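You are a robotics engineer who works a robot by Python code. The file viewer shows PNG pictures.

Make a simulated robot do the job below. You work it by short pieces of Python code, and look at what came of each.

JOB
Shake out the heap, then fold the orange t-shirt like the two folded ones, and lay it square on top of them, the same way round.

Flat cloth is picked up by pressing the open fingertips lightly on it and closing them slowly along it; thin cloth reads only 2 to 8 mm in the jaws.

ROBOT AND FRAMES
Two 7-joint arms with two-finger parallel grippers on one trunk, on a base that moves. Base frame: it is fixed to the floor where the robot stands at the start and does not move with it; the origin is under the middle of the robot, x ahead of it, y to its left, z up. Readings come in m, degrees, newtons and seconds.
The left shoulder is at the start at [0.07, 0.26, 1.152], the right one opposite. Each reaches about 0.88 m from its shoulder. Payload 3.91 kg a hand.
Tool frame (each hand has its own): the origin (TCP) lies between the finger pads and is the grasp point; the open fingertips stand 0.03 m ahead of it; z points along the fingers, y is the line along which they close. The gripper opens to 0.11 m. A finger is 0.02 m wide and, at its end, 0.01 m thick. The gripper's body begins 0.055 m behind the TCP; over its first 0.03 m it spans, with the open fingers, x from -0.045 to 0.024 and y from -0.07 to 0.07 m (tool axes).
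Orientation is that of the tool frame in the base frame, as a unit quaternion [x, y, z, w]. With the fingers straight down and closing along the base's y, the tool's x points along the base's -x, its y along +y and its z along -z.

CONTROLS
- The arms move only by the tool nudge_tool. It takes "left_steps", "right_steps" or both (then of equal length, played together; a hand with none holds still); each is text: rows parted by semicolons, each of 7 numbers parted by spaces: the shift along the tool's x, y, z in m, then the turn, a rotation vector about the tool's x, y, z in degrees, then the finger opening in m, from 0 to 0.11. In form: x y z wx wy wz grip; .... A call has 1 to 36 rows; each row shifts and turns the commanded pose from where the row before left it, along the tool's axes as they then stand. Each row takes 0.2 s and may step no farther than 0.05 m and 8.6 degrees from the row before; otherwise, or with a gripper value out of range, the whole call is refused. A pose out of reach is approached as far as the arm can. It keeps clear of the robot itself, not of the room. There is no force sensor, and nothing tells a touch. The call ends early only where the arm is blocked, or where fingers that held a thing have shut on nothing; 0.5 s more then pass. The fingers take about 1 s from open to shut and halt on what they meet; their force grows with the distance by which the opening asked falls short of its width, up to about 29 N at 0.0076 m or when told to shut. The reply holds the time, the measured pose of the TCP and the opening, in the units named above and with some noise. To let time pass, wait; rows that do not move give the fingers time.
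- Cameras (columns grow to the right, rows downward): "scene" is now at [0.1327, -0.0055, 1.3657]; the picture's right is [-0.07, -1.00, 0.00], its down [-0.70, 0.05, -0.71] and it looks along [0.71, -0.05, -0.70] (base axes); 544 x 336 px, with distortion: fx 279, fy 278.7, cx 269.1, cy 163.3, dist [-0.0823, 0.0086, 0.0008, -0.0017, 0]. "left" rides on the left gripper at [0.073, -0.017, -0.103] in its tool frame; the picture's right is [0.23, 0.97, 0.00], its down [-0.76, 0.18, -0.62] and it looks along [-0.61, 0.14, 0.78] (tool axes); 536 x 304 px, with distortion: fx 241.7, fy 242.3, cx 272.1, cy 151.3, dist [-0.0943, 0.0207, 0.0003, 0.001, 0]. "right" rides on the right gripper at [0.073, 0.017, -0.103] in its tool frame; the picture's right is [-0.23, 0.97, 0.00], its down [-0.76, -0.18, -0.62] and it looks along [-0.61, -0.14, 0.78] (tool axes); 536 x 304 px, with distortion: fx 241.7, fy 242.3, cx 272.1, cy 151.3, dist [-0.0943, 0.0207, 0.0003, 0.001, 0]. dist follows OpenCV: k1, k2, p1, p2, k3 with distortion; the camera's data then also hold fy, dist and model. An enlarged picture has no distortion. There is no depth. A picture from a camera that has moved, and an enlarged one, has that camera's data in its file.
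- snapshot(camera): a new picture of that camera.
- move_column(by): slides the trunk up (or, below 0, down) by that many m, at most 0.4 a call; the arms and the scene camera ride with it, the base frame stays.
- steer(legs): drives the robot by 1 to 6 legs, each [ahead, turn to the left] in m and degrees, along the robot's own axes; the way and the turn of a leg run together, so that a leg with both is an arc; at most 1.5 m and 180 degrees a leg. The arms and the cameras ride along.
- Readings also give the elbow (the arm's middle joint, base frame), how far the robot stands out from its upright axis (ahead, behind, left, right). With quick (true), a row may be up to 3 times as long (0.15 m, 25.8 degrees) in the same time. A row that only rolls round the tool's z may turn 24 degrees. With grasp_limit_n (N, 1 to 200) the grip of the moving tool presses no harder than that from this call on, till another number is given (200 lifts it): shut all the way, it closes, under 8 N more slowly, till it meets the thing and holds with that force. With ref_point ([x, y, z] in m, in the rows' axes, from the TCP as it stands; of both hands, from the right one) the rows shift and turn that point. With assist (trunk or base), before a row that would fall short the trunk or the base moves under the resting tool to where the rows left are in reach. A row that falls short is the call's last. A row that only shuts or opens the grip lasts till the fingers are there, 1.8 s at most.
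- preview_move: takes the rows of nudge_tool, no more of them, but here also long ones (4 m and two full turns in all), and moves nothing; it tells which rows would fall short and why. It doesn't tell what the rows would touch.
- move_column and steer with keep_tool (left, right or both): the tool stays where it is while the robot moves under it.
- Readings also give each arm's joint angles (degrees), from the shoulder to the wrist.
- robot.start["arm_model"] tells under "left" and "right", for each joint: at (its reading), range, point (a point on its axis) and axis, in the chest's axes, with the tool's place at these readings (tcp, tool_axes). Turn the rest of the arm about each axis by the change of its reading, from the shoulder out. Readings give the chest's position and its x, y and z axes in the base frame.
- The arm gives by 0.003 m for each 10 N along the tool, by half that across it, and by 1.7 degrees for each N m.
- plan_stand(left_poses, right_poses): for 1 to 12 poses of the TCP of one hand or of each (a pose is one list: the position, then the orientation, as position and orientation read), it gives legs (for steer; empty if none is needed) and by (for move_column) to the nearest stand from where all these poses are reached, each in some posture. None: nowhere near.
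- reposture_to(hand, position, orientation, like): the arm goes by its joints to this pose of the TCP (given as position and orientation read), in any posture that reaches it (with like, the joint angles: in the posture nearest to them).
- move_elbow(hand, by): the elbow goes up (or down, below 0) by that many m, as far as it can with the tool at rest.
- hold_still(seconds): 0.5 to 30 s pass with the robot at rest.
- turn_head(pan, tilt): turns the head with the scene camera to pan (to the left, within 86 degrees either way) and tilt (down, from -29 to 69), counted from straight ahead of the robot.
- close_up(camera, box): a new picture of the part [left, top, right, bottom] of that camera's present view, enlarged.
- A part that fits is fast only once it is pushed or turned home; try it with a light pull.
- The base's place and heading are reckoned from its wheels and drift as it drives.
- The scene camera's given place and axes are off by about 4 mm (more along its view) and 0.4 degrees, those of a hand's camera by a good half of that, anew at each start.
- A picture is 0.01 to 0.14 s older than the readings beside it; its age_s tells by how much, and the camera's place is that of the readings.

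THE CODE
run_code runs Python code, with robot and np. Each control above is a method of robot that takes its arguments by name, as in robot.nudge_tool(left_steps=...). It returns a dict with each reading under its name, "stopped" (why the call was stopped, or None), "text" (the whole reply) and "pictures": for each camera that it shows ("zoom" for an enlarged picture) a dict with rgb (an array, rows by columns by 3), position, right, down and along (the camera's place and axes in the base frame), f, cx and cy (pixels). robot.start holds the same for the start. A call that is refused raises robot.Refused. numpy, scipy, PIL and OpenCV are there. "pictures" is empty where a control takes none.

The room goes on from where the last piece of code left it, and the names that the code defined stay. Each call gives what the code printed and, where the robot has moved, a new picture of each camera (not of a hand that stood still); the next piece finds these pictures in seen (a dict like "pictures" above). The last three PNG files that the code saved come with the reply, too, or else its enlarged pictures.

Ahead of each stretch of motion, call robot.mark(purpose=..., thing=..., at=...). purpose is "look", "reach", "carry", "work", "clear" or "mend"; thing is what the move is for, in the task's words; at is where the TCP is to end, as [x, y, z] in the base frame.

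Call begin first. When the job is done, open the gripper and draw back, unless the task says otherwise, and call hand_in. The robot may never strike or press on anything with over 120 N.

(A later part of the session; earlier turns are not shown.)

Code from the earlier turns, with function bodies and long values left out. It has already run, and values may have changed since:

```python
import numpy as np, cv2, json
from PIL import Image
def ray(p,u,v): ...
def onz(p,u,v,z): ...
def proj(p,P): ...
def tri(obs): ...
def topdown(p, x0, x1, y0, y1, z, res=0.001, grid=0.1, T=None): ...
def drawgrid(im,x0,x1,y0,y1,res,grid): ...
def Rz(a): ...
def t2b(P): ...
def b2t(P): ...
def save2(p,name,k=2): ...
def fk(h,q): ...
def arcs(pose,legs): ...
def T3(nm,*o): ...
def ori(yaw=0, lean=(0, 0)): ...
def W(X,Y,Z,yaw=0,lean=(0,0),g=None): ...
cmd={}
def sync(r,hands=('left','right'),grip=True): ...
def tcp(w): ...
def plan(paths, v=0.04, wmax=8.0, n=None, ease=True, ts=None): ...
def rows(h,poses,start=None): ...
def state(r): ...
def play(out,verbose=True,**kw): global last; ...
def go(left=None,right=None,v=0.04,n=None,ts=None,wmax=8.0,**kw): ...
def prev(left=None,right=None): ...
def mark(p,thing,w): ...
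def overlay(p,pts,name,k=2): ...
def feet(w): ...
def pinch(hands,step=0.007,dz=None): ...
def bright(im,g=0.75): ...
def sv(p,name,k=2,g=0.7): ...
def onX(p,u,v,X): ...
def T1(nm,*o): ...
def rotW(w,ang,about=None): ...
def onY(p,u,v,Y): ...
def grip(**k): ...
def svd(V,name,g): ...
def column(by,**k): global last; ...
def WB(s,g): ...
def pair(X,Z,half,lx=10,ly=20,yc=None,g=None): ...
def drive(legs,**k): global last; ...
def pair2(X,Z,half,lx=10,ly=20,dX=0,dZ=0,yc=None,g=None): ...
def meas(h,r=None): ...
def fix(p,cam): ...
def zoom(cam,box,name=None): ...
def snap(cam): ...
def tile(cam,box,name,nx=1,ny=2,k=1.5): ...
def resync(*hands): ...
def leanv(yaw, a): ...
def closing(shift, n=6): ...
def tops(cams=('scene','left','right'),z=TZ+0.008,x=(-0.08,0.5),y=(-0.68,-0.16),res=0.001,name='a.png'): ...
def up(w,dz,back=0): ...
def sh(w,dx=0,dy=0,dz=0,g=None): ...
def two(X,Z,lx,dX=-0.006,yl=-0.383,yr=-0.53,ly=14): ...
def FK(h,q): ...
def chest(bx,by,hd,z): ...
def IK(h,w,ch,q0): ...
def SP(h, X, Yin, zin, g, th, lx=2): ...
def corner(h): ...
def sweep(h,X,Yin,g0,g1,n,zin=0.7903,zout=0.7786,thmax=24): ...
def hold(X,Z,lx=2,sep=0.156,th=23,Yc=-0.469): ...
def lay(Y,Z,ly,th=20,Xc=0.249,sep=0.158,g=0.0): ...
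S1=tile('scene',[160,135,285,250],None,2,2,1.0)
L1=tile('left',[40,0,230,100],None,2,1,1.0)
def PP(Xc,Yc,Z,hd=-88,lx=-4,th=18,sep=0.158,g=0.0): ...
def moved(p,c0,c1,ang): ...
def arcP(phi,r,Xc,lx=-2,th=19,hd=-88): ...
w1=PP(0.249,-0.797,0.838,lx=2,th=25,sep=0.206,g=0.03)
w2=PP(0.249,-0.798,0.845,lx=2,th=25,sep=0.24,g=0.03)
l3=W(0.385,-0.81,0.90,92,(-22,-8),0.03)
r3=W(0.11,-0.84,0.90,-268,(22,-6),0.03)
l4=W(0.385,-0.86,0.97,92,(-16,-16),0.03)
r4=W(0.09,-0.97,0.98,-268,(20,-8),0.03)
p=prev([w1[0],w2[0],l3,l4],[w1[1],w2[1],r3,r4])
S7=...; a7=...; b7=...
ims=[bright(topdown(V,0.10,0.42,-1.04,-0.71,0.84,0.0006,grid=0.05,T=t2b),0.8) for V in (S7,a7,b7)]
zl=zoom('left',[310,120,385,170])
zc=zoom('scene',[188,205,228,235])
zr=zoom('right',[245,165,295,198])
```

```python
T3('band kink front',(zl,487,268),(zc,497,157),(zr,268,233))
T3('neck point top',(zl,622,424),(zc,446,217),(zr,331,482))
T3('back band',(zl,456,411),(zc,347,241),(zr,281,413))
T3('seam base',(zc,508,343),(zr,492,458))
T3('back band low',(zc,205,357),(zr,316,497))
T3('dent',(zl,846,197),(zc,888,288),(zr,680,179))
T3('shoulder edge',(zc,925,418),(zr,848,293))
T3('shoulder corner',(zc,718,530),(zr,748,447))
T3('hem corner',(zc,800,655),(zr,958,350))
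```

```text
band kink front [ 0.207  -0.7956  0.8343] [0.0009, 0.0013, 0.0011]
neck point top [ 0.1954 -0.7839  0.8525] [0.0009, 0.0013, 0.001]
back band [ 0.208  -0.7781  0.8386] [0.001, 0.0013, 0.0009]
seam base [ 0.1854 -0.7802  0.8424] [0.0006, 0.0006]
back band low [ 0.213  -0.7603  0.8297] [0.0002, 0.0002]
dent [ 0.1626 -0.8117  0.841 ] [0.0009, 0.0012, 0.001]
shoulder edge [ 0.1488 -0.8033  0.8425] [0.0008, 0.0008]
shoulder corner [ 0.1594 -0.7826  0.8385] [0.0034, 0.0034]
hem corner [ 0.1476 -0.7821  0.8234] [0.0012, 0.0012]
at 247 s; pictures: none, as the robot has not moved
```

```python
def CB(X,Y,Z,g): return W(X,Y,Z,-162,(5,2),g)
w1=W(0.16,-0.885,0.93,-205,(11,-2),0.012); w2=CB(0.205,-0.820,0.862,0.004); w3=CB(0.2015,-0.8045,0.830,0.004)
p=prev(None,[w1,w2,w3,CB(0.196,-0.788,0.829,0.037)])
if 'every row' in p['text']:
    mark('reach','collar of the orange t-shirt',w3)
    go(right=[w1,w2,w3],ts=[8,6,4],n=18)
    zl=zoom('left',[295,100,400,175]); sv(zl,'a.png',2,1.2)
    zc=zoom('scene',[170,185,245,245]); sv(zc,'b.png',2,0.9)
    zr=zoom('right',[190,50,350,160]); sv(zr,'c.png',2,0.9)
```

```text
every row is in reach
  left tip [ 0.3858 -0.8605  0.9693] err mm [ 0.8 -0.5 -0.7] 0.2deg gap 0.0304 q [109.1, 35.7, -116.9, 86.9, -55.1, 29.0, -73.4] elb [ 0.41 -0.54  1.29]
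  right tip [ 0.2026 -0.8045  0.8303] err mm [1.1 0.  0.3] 0.1deg gap 0.0043 q [97.8, -19.4, -117.1, 84.6, -56.5, 6.9, -49.7] elb [ 0.02 -0.96  1.23]
  t 251.1 stopped None chest z 1.1978
at 251 s; pictures: scene, right, a.png, b.png, c.png
```

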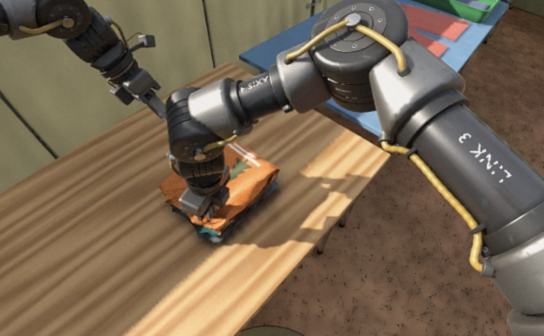

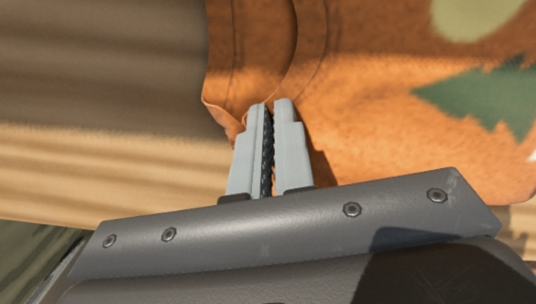

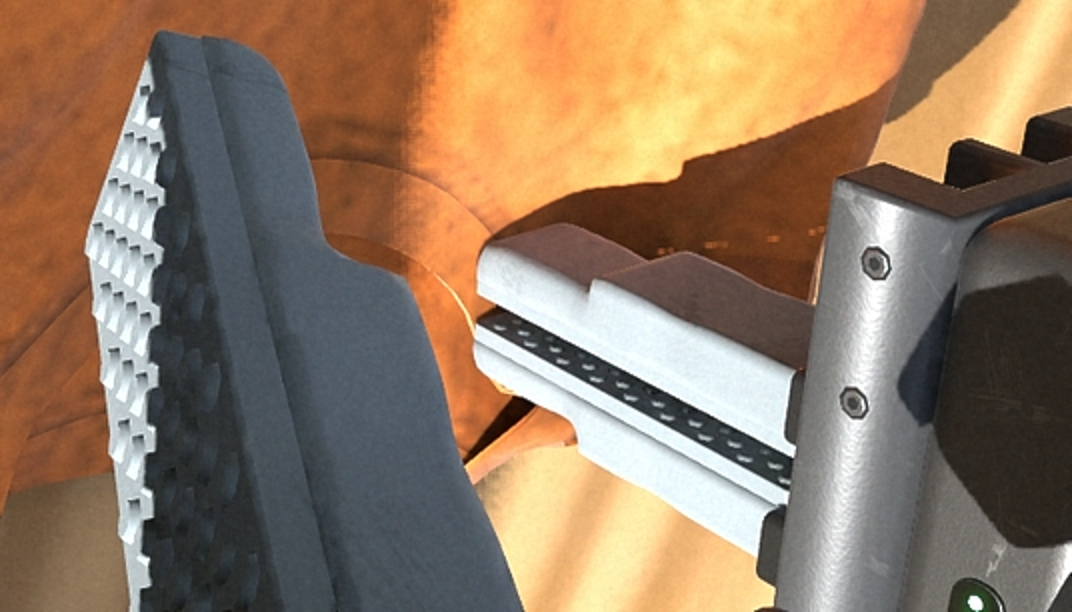

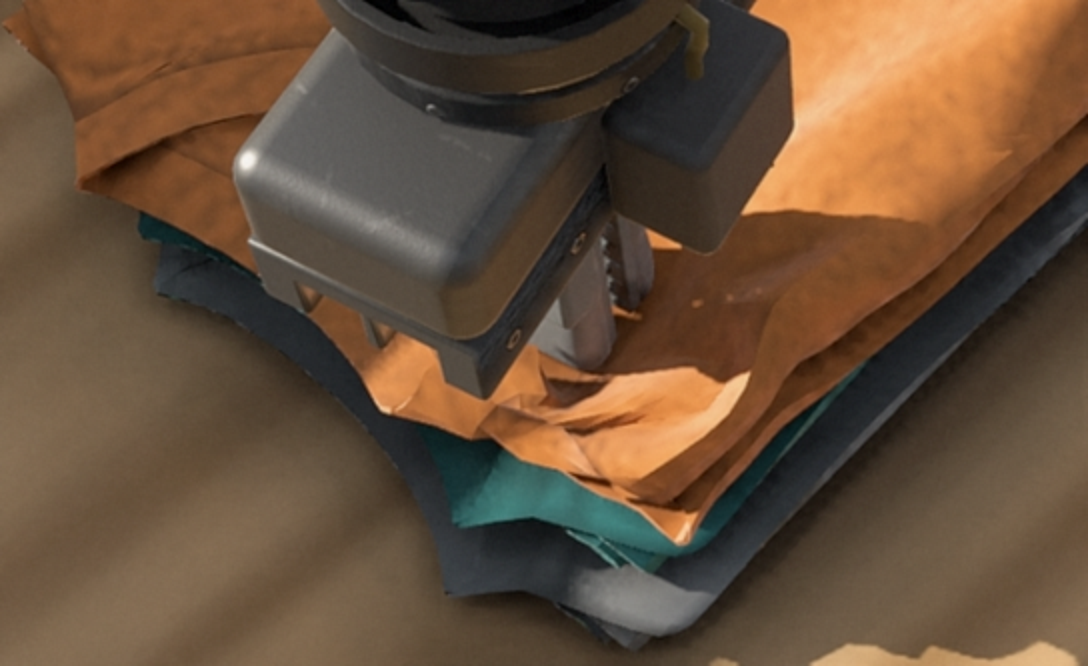

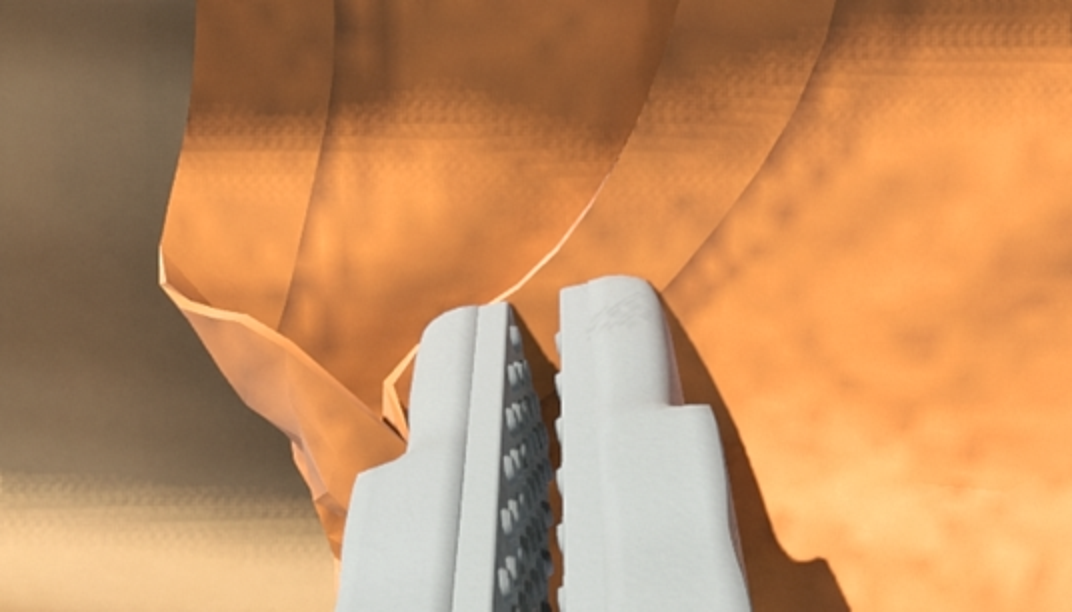

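```python
d=np.array([-np.sin(np.radians(18)),np.cos(np.radians(18))])
ws=[CB(0.2015,-0.8045,0.8275,0.004)]
for g in (0.010,0.016,0.022,0.028,0.034,0.040,0.040):
    c=np.array([0.2015,-0.8045])+d*(g-0.004)/2
    ws.append(CB(c[0],c[1],0.827,g))
p=prev(None,ws)
if 'every row' in p['text']:
    mark('work','collar of the orange t-shirt',ws[-1])
    play({'right':ws})
    zl=zoom('left',[295,100,400,175]); sv(zl,'a.png',2,1.2)
    zc=zoom('scene',[170,185,245,245]); sv(zc,'b.png',2,0.9)
    zr=zoom('right',[170,40,350,160]); sv(zr,'c.png',2,0.9)
```

```text
every row is in reach
  left tip [ 0.3858 -0.8609  0.9691] err mm [ 0.8 -0.9 -0.9] 0.2deg gap 0.0304 q [109.1, 35.7, -116.9, 86.9, -55.1, 29.0, -73.4] elb [ 0.41 -0.54  1.29]
  right tip [ 0.1973 -0.7892  0.8292] err mm [ 1.3 -1.9  2.2] 0.3deg gap 0.0403 q [97.6, -20.6, -116.4, 86.1, -57.3, 5.3, -47.3] elb [ 0.02 -0.95  1.23]
  t 252.8 stopped None chest z 1.1977
at 253 s; pictures: scene, right, a.png, b.png, c.png
```

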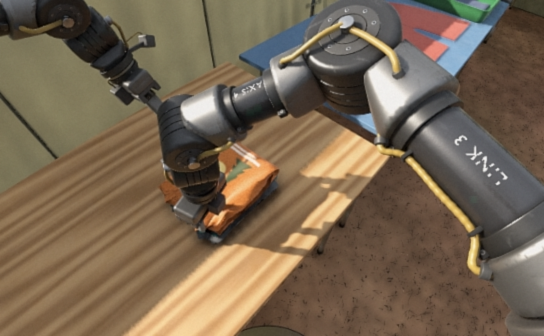

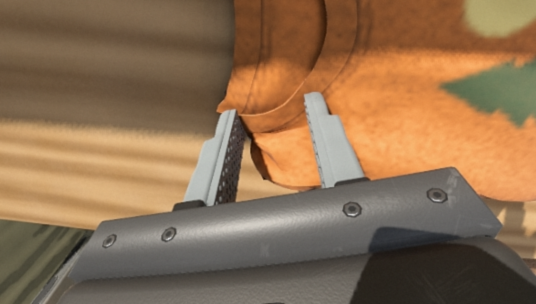

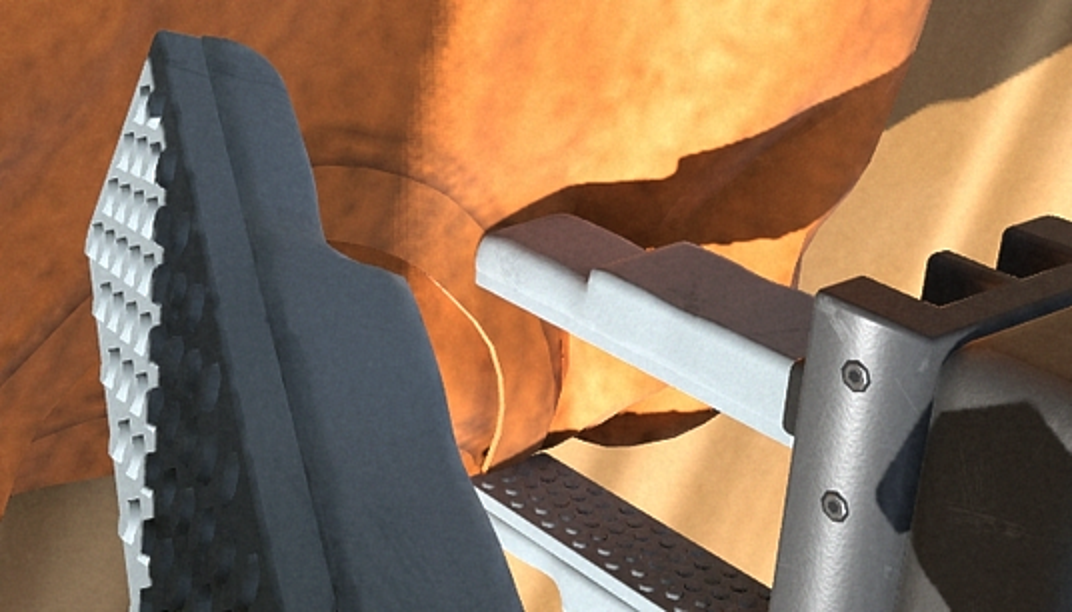

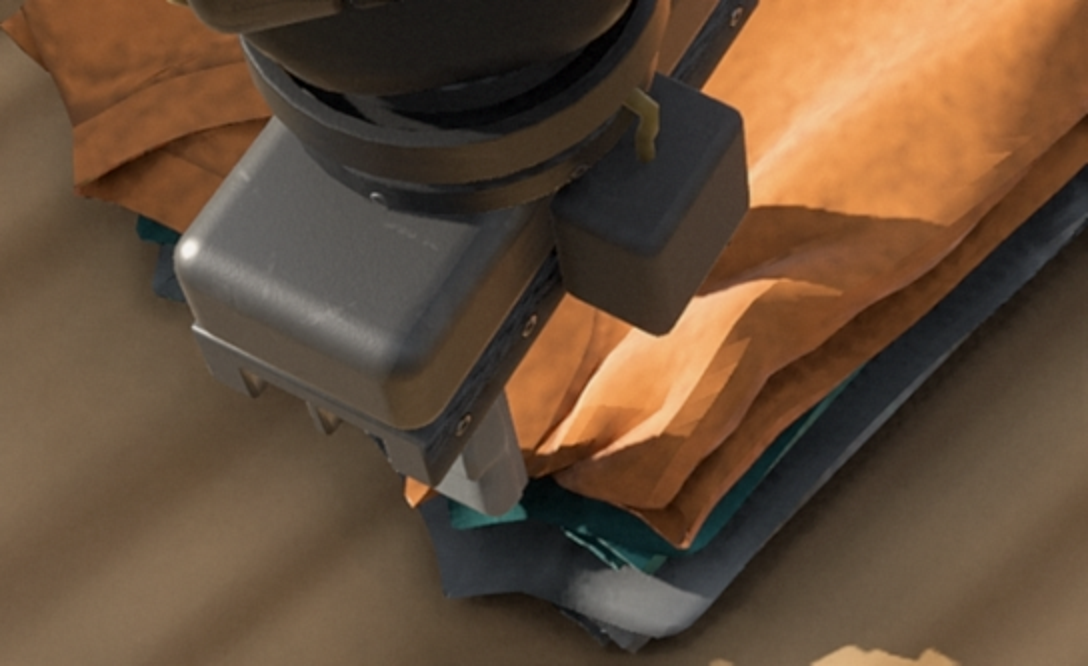

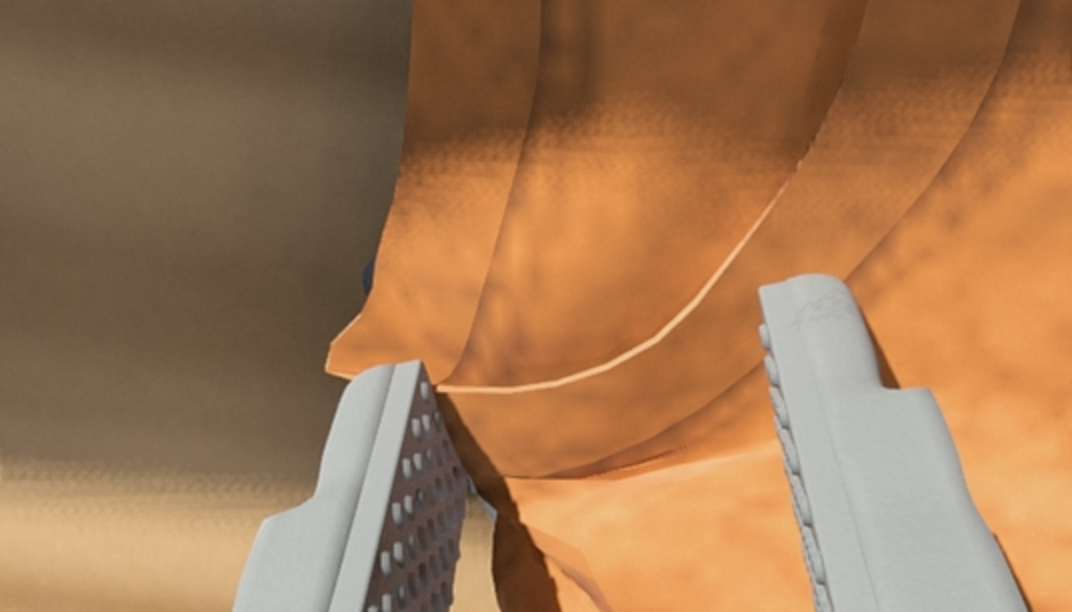

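```python
w0=sh(cmd['right'],dz=0.012); w1=sh(cmd['right'],dx=-0.008,dy=-0.008,dz=0.055); w2=W(0.13,-0.90,0.95,-185,(10,0),0.07); w3=W(0.04,-1.0,1.0,-200,(14,-4),0.09)
p=prev(None,[w0,w1,w2,w3])
if 'every row' in p['text']:
    mark('clear','orange t-shirt',w3)
    go(right=[w0,w1,w2,w3],ts=[2,2,4,4],n=13)
    S8=tile('scene',[150,115,300,255],None,2,2,1.3); svd(S8,'a.png',0.8)
    a8=tile('left',[200,0,480,200],None,2,2,1.1);svd(a8,'b.png',1.0)
    ims=[bright(topdown(V,0.10,0.42,-1.04,-0.71,z,0.0006,grid=0.05,T=t2b),0.8) for V,z in ((S1,0.813),(S8,0.838),(a8,0.838))]
    Image.fromarray(np.hstack(ims)).save('c.png')
```

```text
every row is in reach
  left tip [ 0.3857 -0.8609  0.9692] err mm [ 0.7 -0.9 -0.8] 0.2deg gap 0.0304 q [109.1, 35.7, -116.9, 86.9, -55.1, 29.0, -73.4] elb [ 0.41 -0.54  1.29]
  right tip [ 0.04   -1.001   0.9997] err mm [-0.  -1.  -0.3] 0.3deg gap 0.0899 q [116.7, 24.2, -106.6, 126.8, -66.3, 2.8, -14.6] elb [-0.2  -1.13  1.35]
  t 256.0 stopped None chest z 1.1975
at 256 s; pictures: scene, right, a.png, b.png, c.png
```

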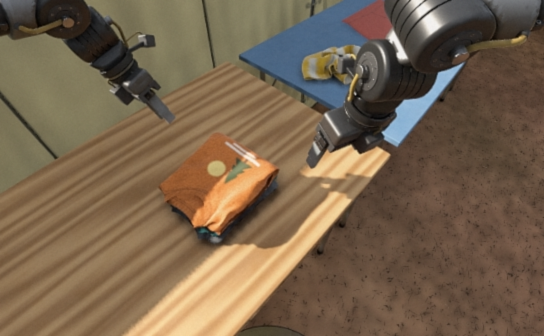

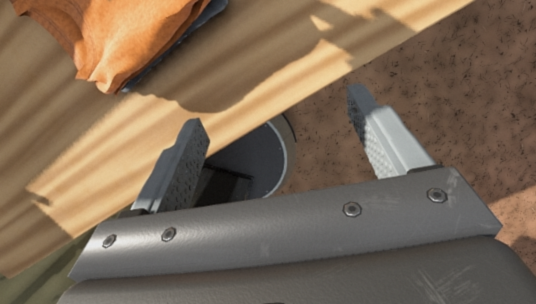

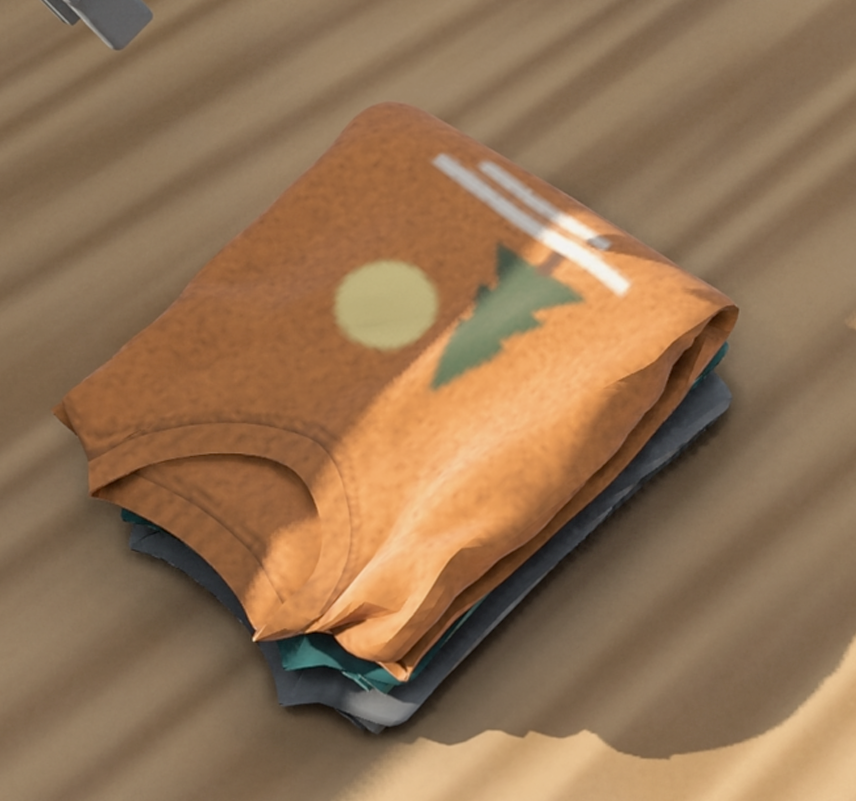

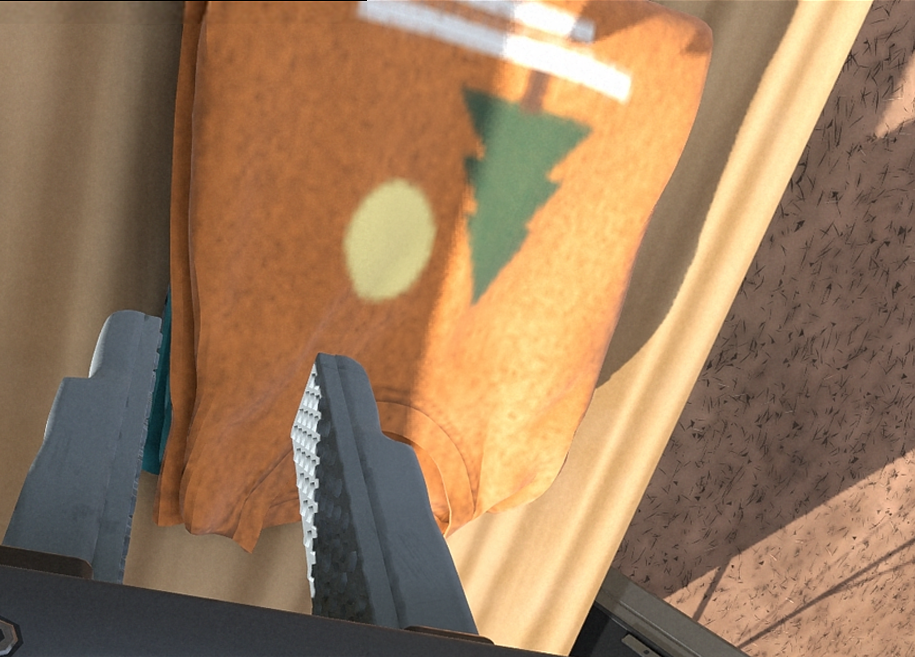

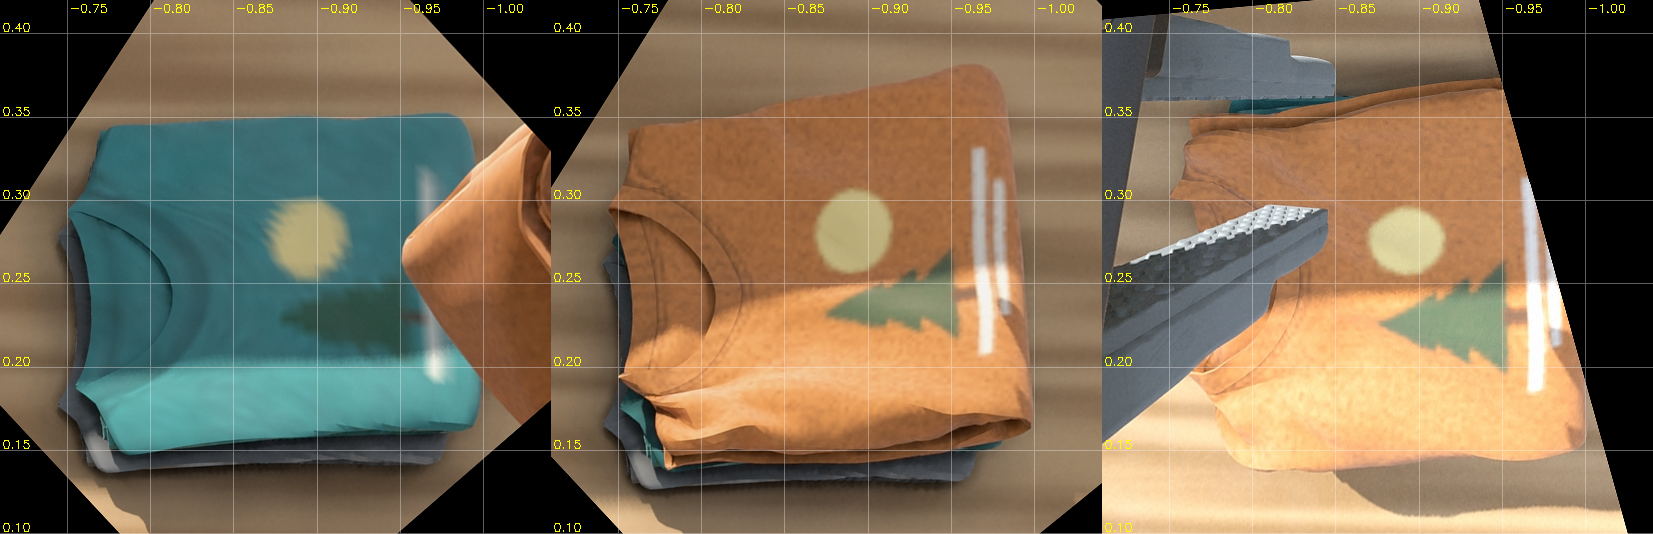

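```python
w=W(0.27,-0.60,1.02,115,(-5,-14),0.09)
p=prev([w],None)
if 'every row' in p['text']:
    mark('clear','orange t-shirt',w)
    go(left=w,v=0.035)
    S9=tile('scene',[150,115,300,255],None,2,2,1.3); svd(S9,'a.png',0.8)
    print(np.abs(S9['rgb'][150:750,30:750].astype(int)-S8['rgb'][150:750,30:750]).mean())
```

```text
left hand would fall short: row 1 (row 1: joint 3, 4 at its end (1 is at the shoulder); short by 0.033 m and 3.0 degrees; the last pose is in reach with the trunk moved by -0.1 m; with assist the robot looks for a place from which the rows are in reach)
at 256 s; pictures: scene
```

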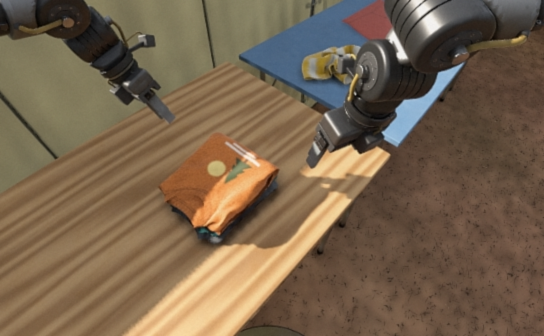

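```python
w=W(0.37,-0.62,1.01,110,(-8,-10),0.09)
p=prev([w],None)
if 'every row' in p['text']:
    mark('clear','orange t-shirt',w)
    go(left=w,v=0.035)
    S9=tile('scene',[150,115,300,255],None,2,2,1.3); svd(S9,'a.png',0.8)
```

```text
every row is in reach
  left tip [ 0.3705 -0.6206  1.0093] err mm [ 0.5 -0.6 -0.7] 0.2deg gap 0.0904 q [128.4, 66.7, -118.0, 124.4, -76.2, 21.7, -54.6] elb [ 0.4  -0.33  1.3 ]
  right tip [ 0.0404 -1.0008  0.9994] err mm [ 0.4 -0.8 -0.6] 0.4deg gap 0.0899 q [116.7, 24.1, -106.7, 126.7, -66.3, 2.8, -14.6] elb [-0.2  -1.13  1.35]
  t 258.1 stopped None chest z 1.1975
at 258 s; pictures: scene, left, a.png
```

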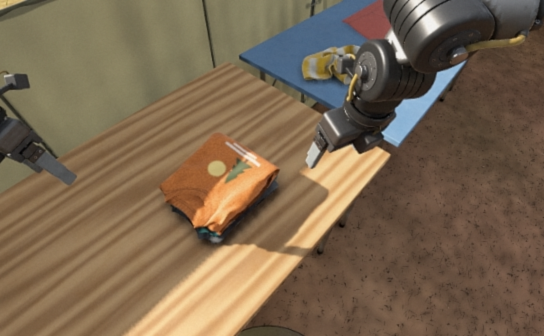

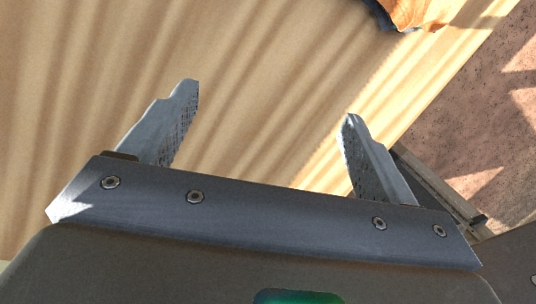

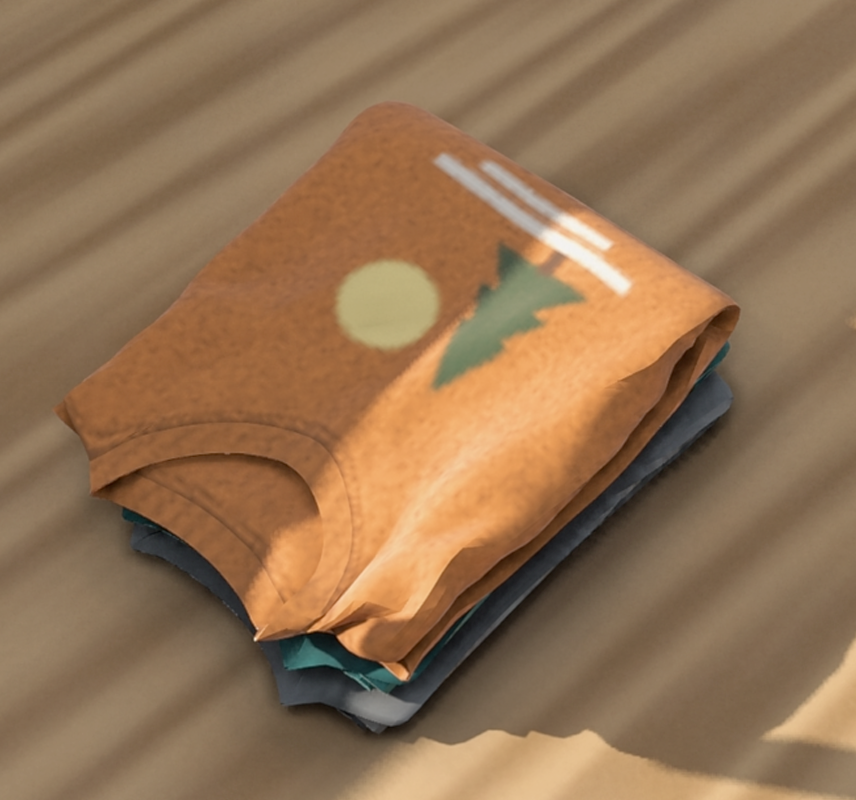

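Request:
hand_in()

```text
Handed in.
```

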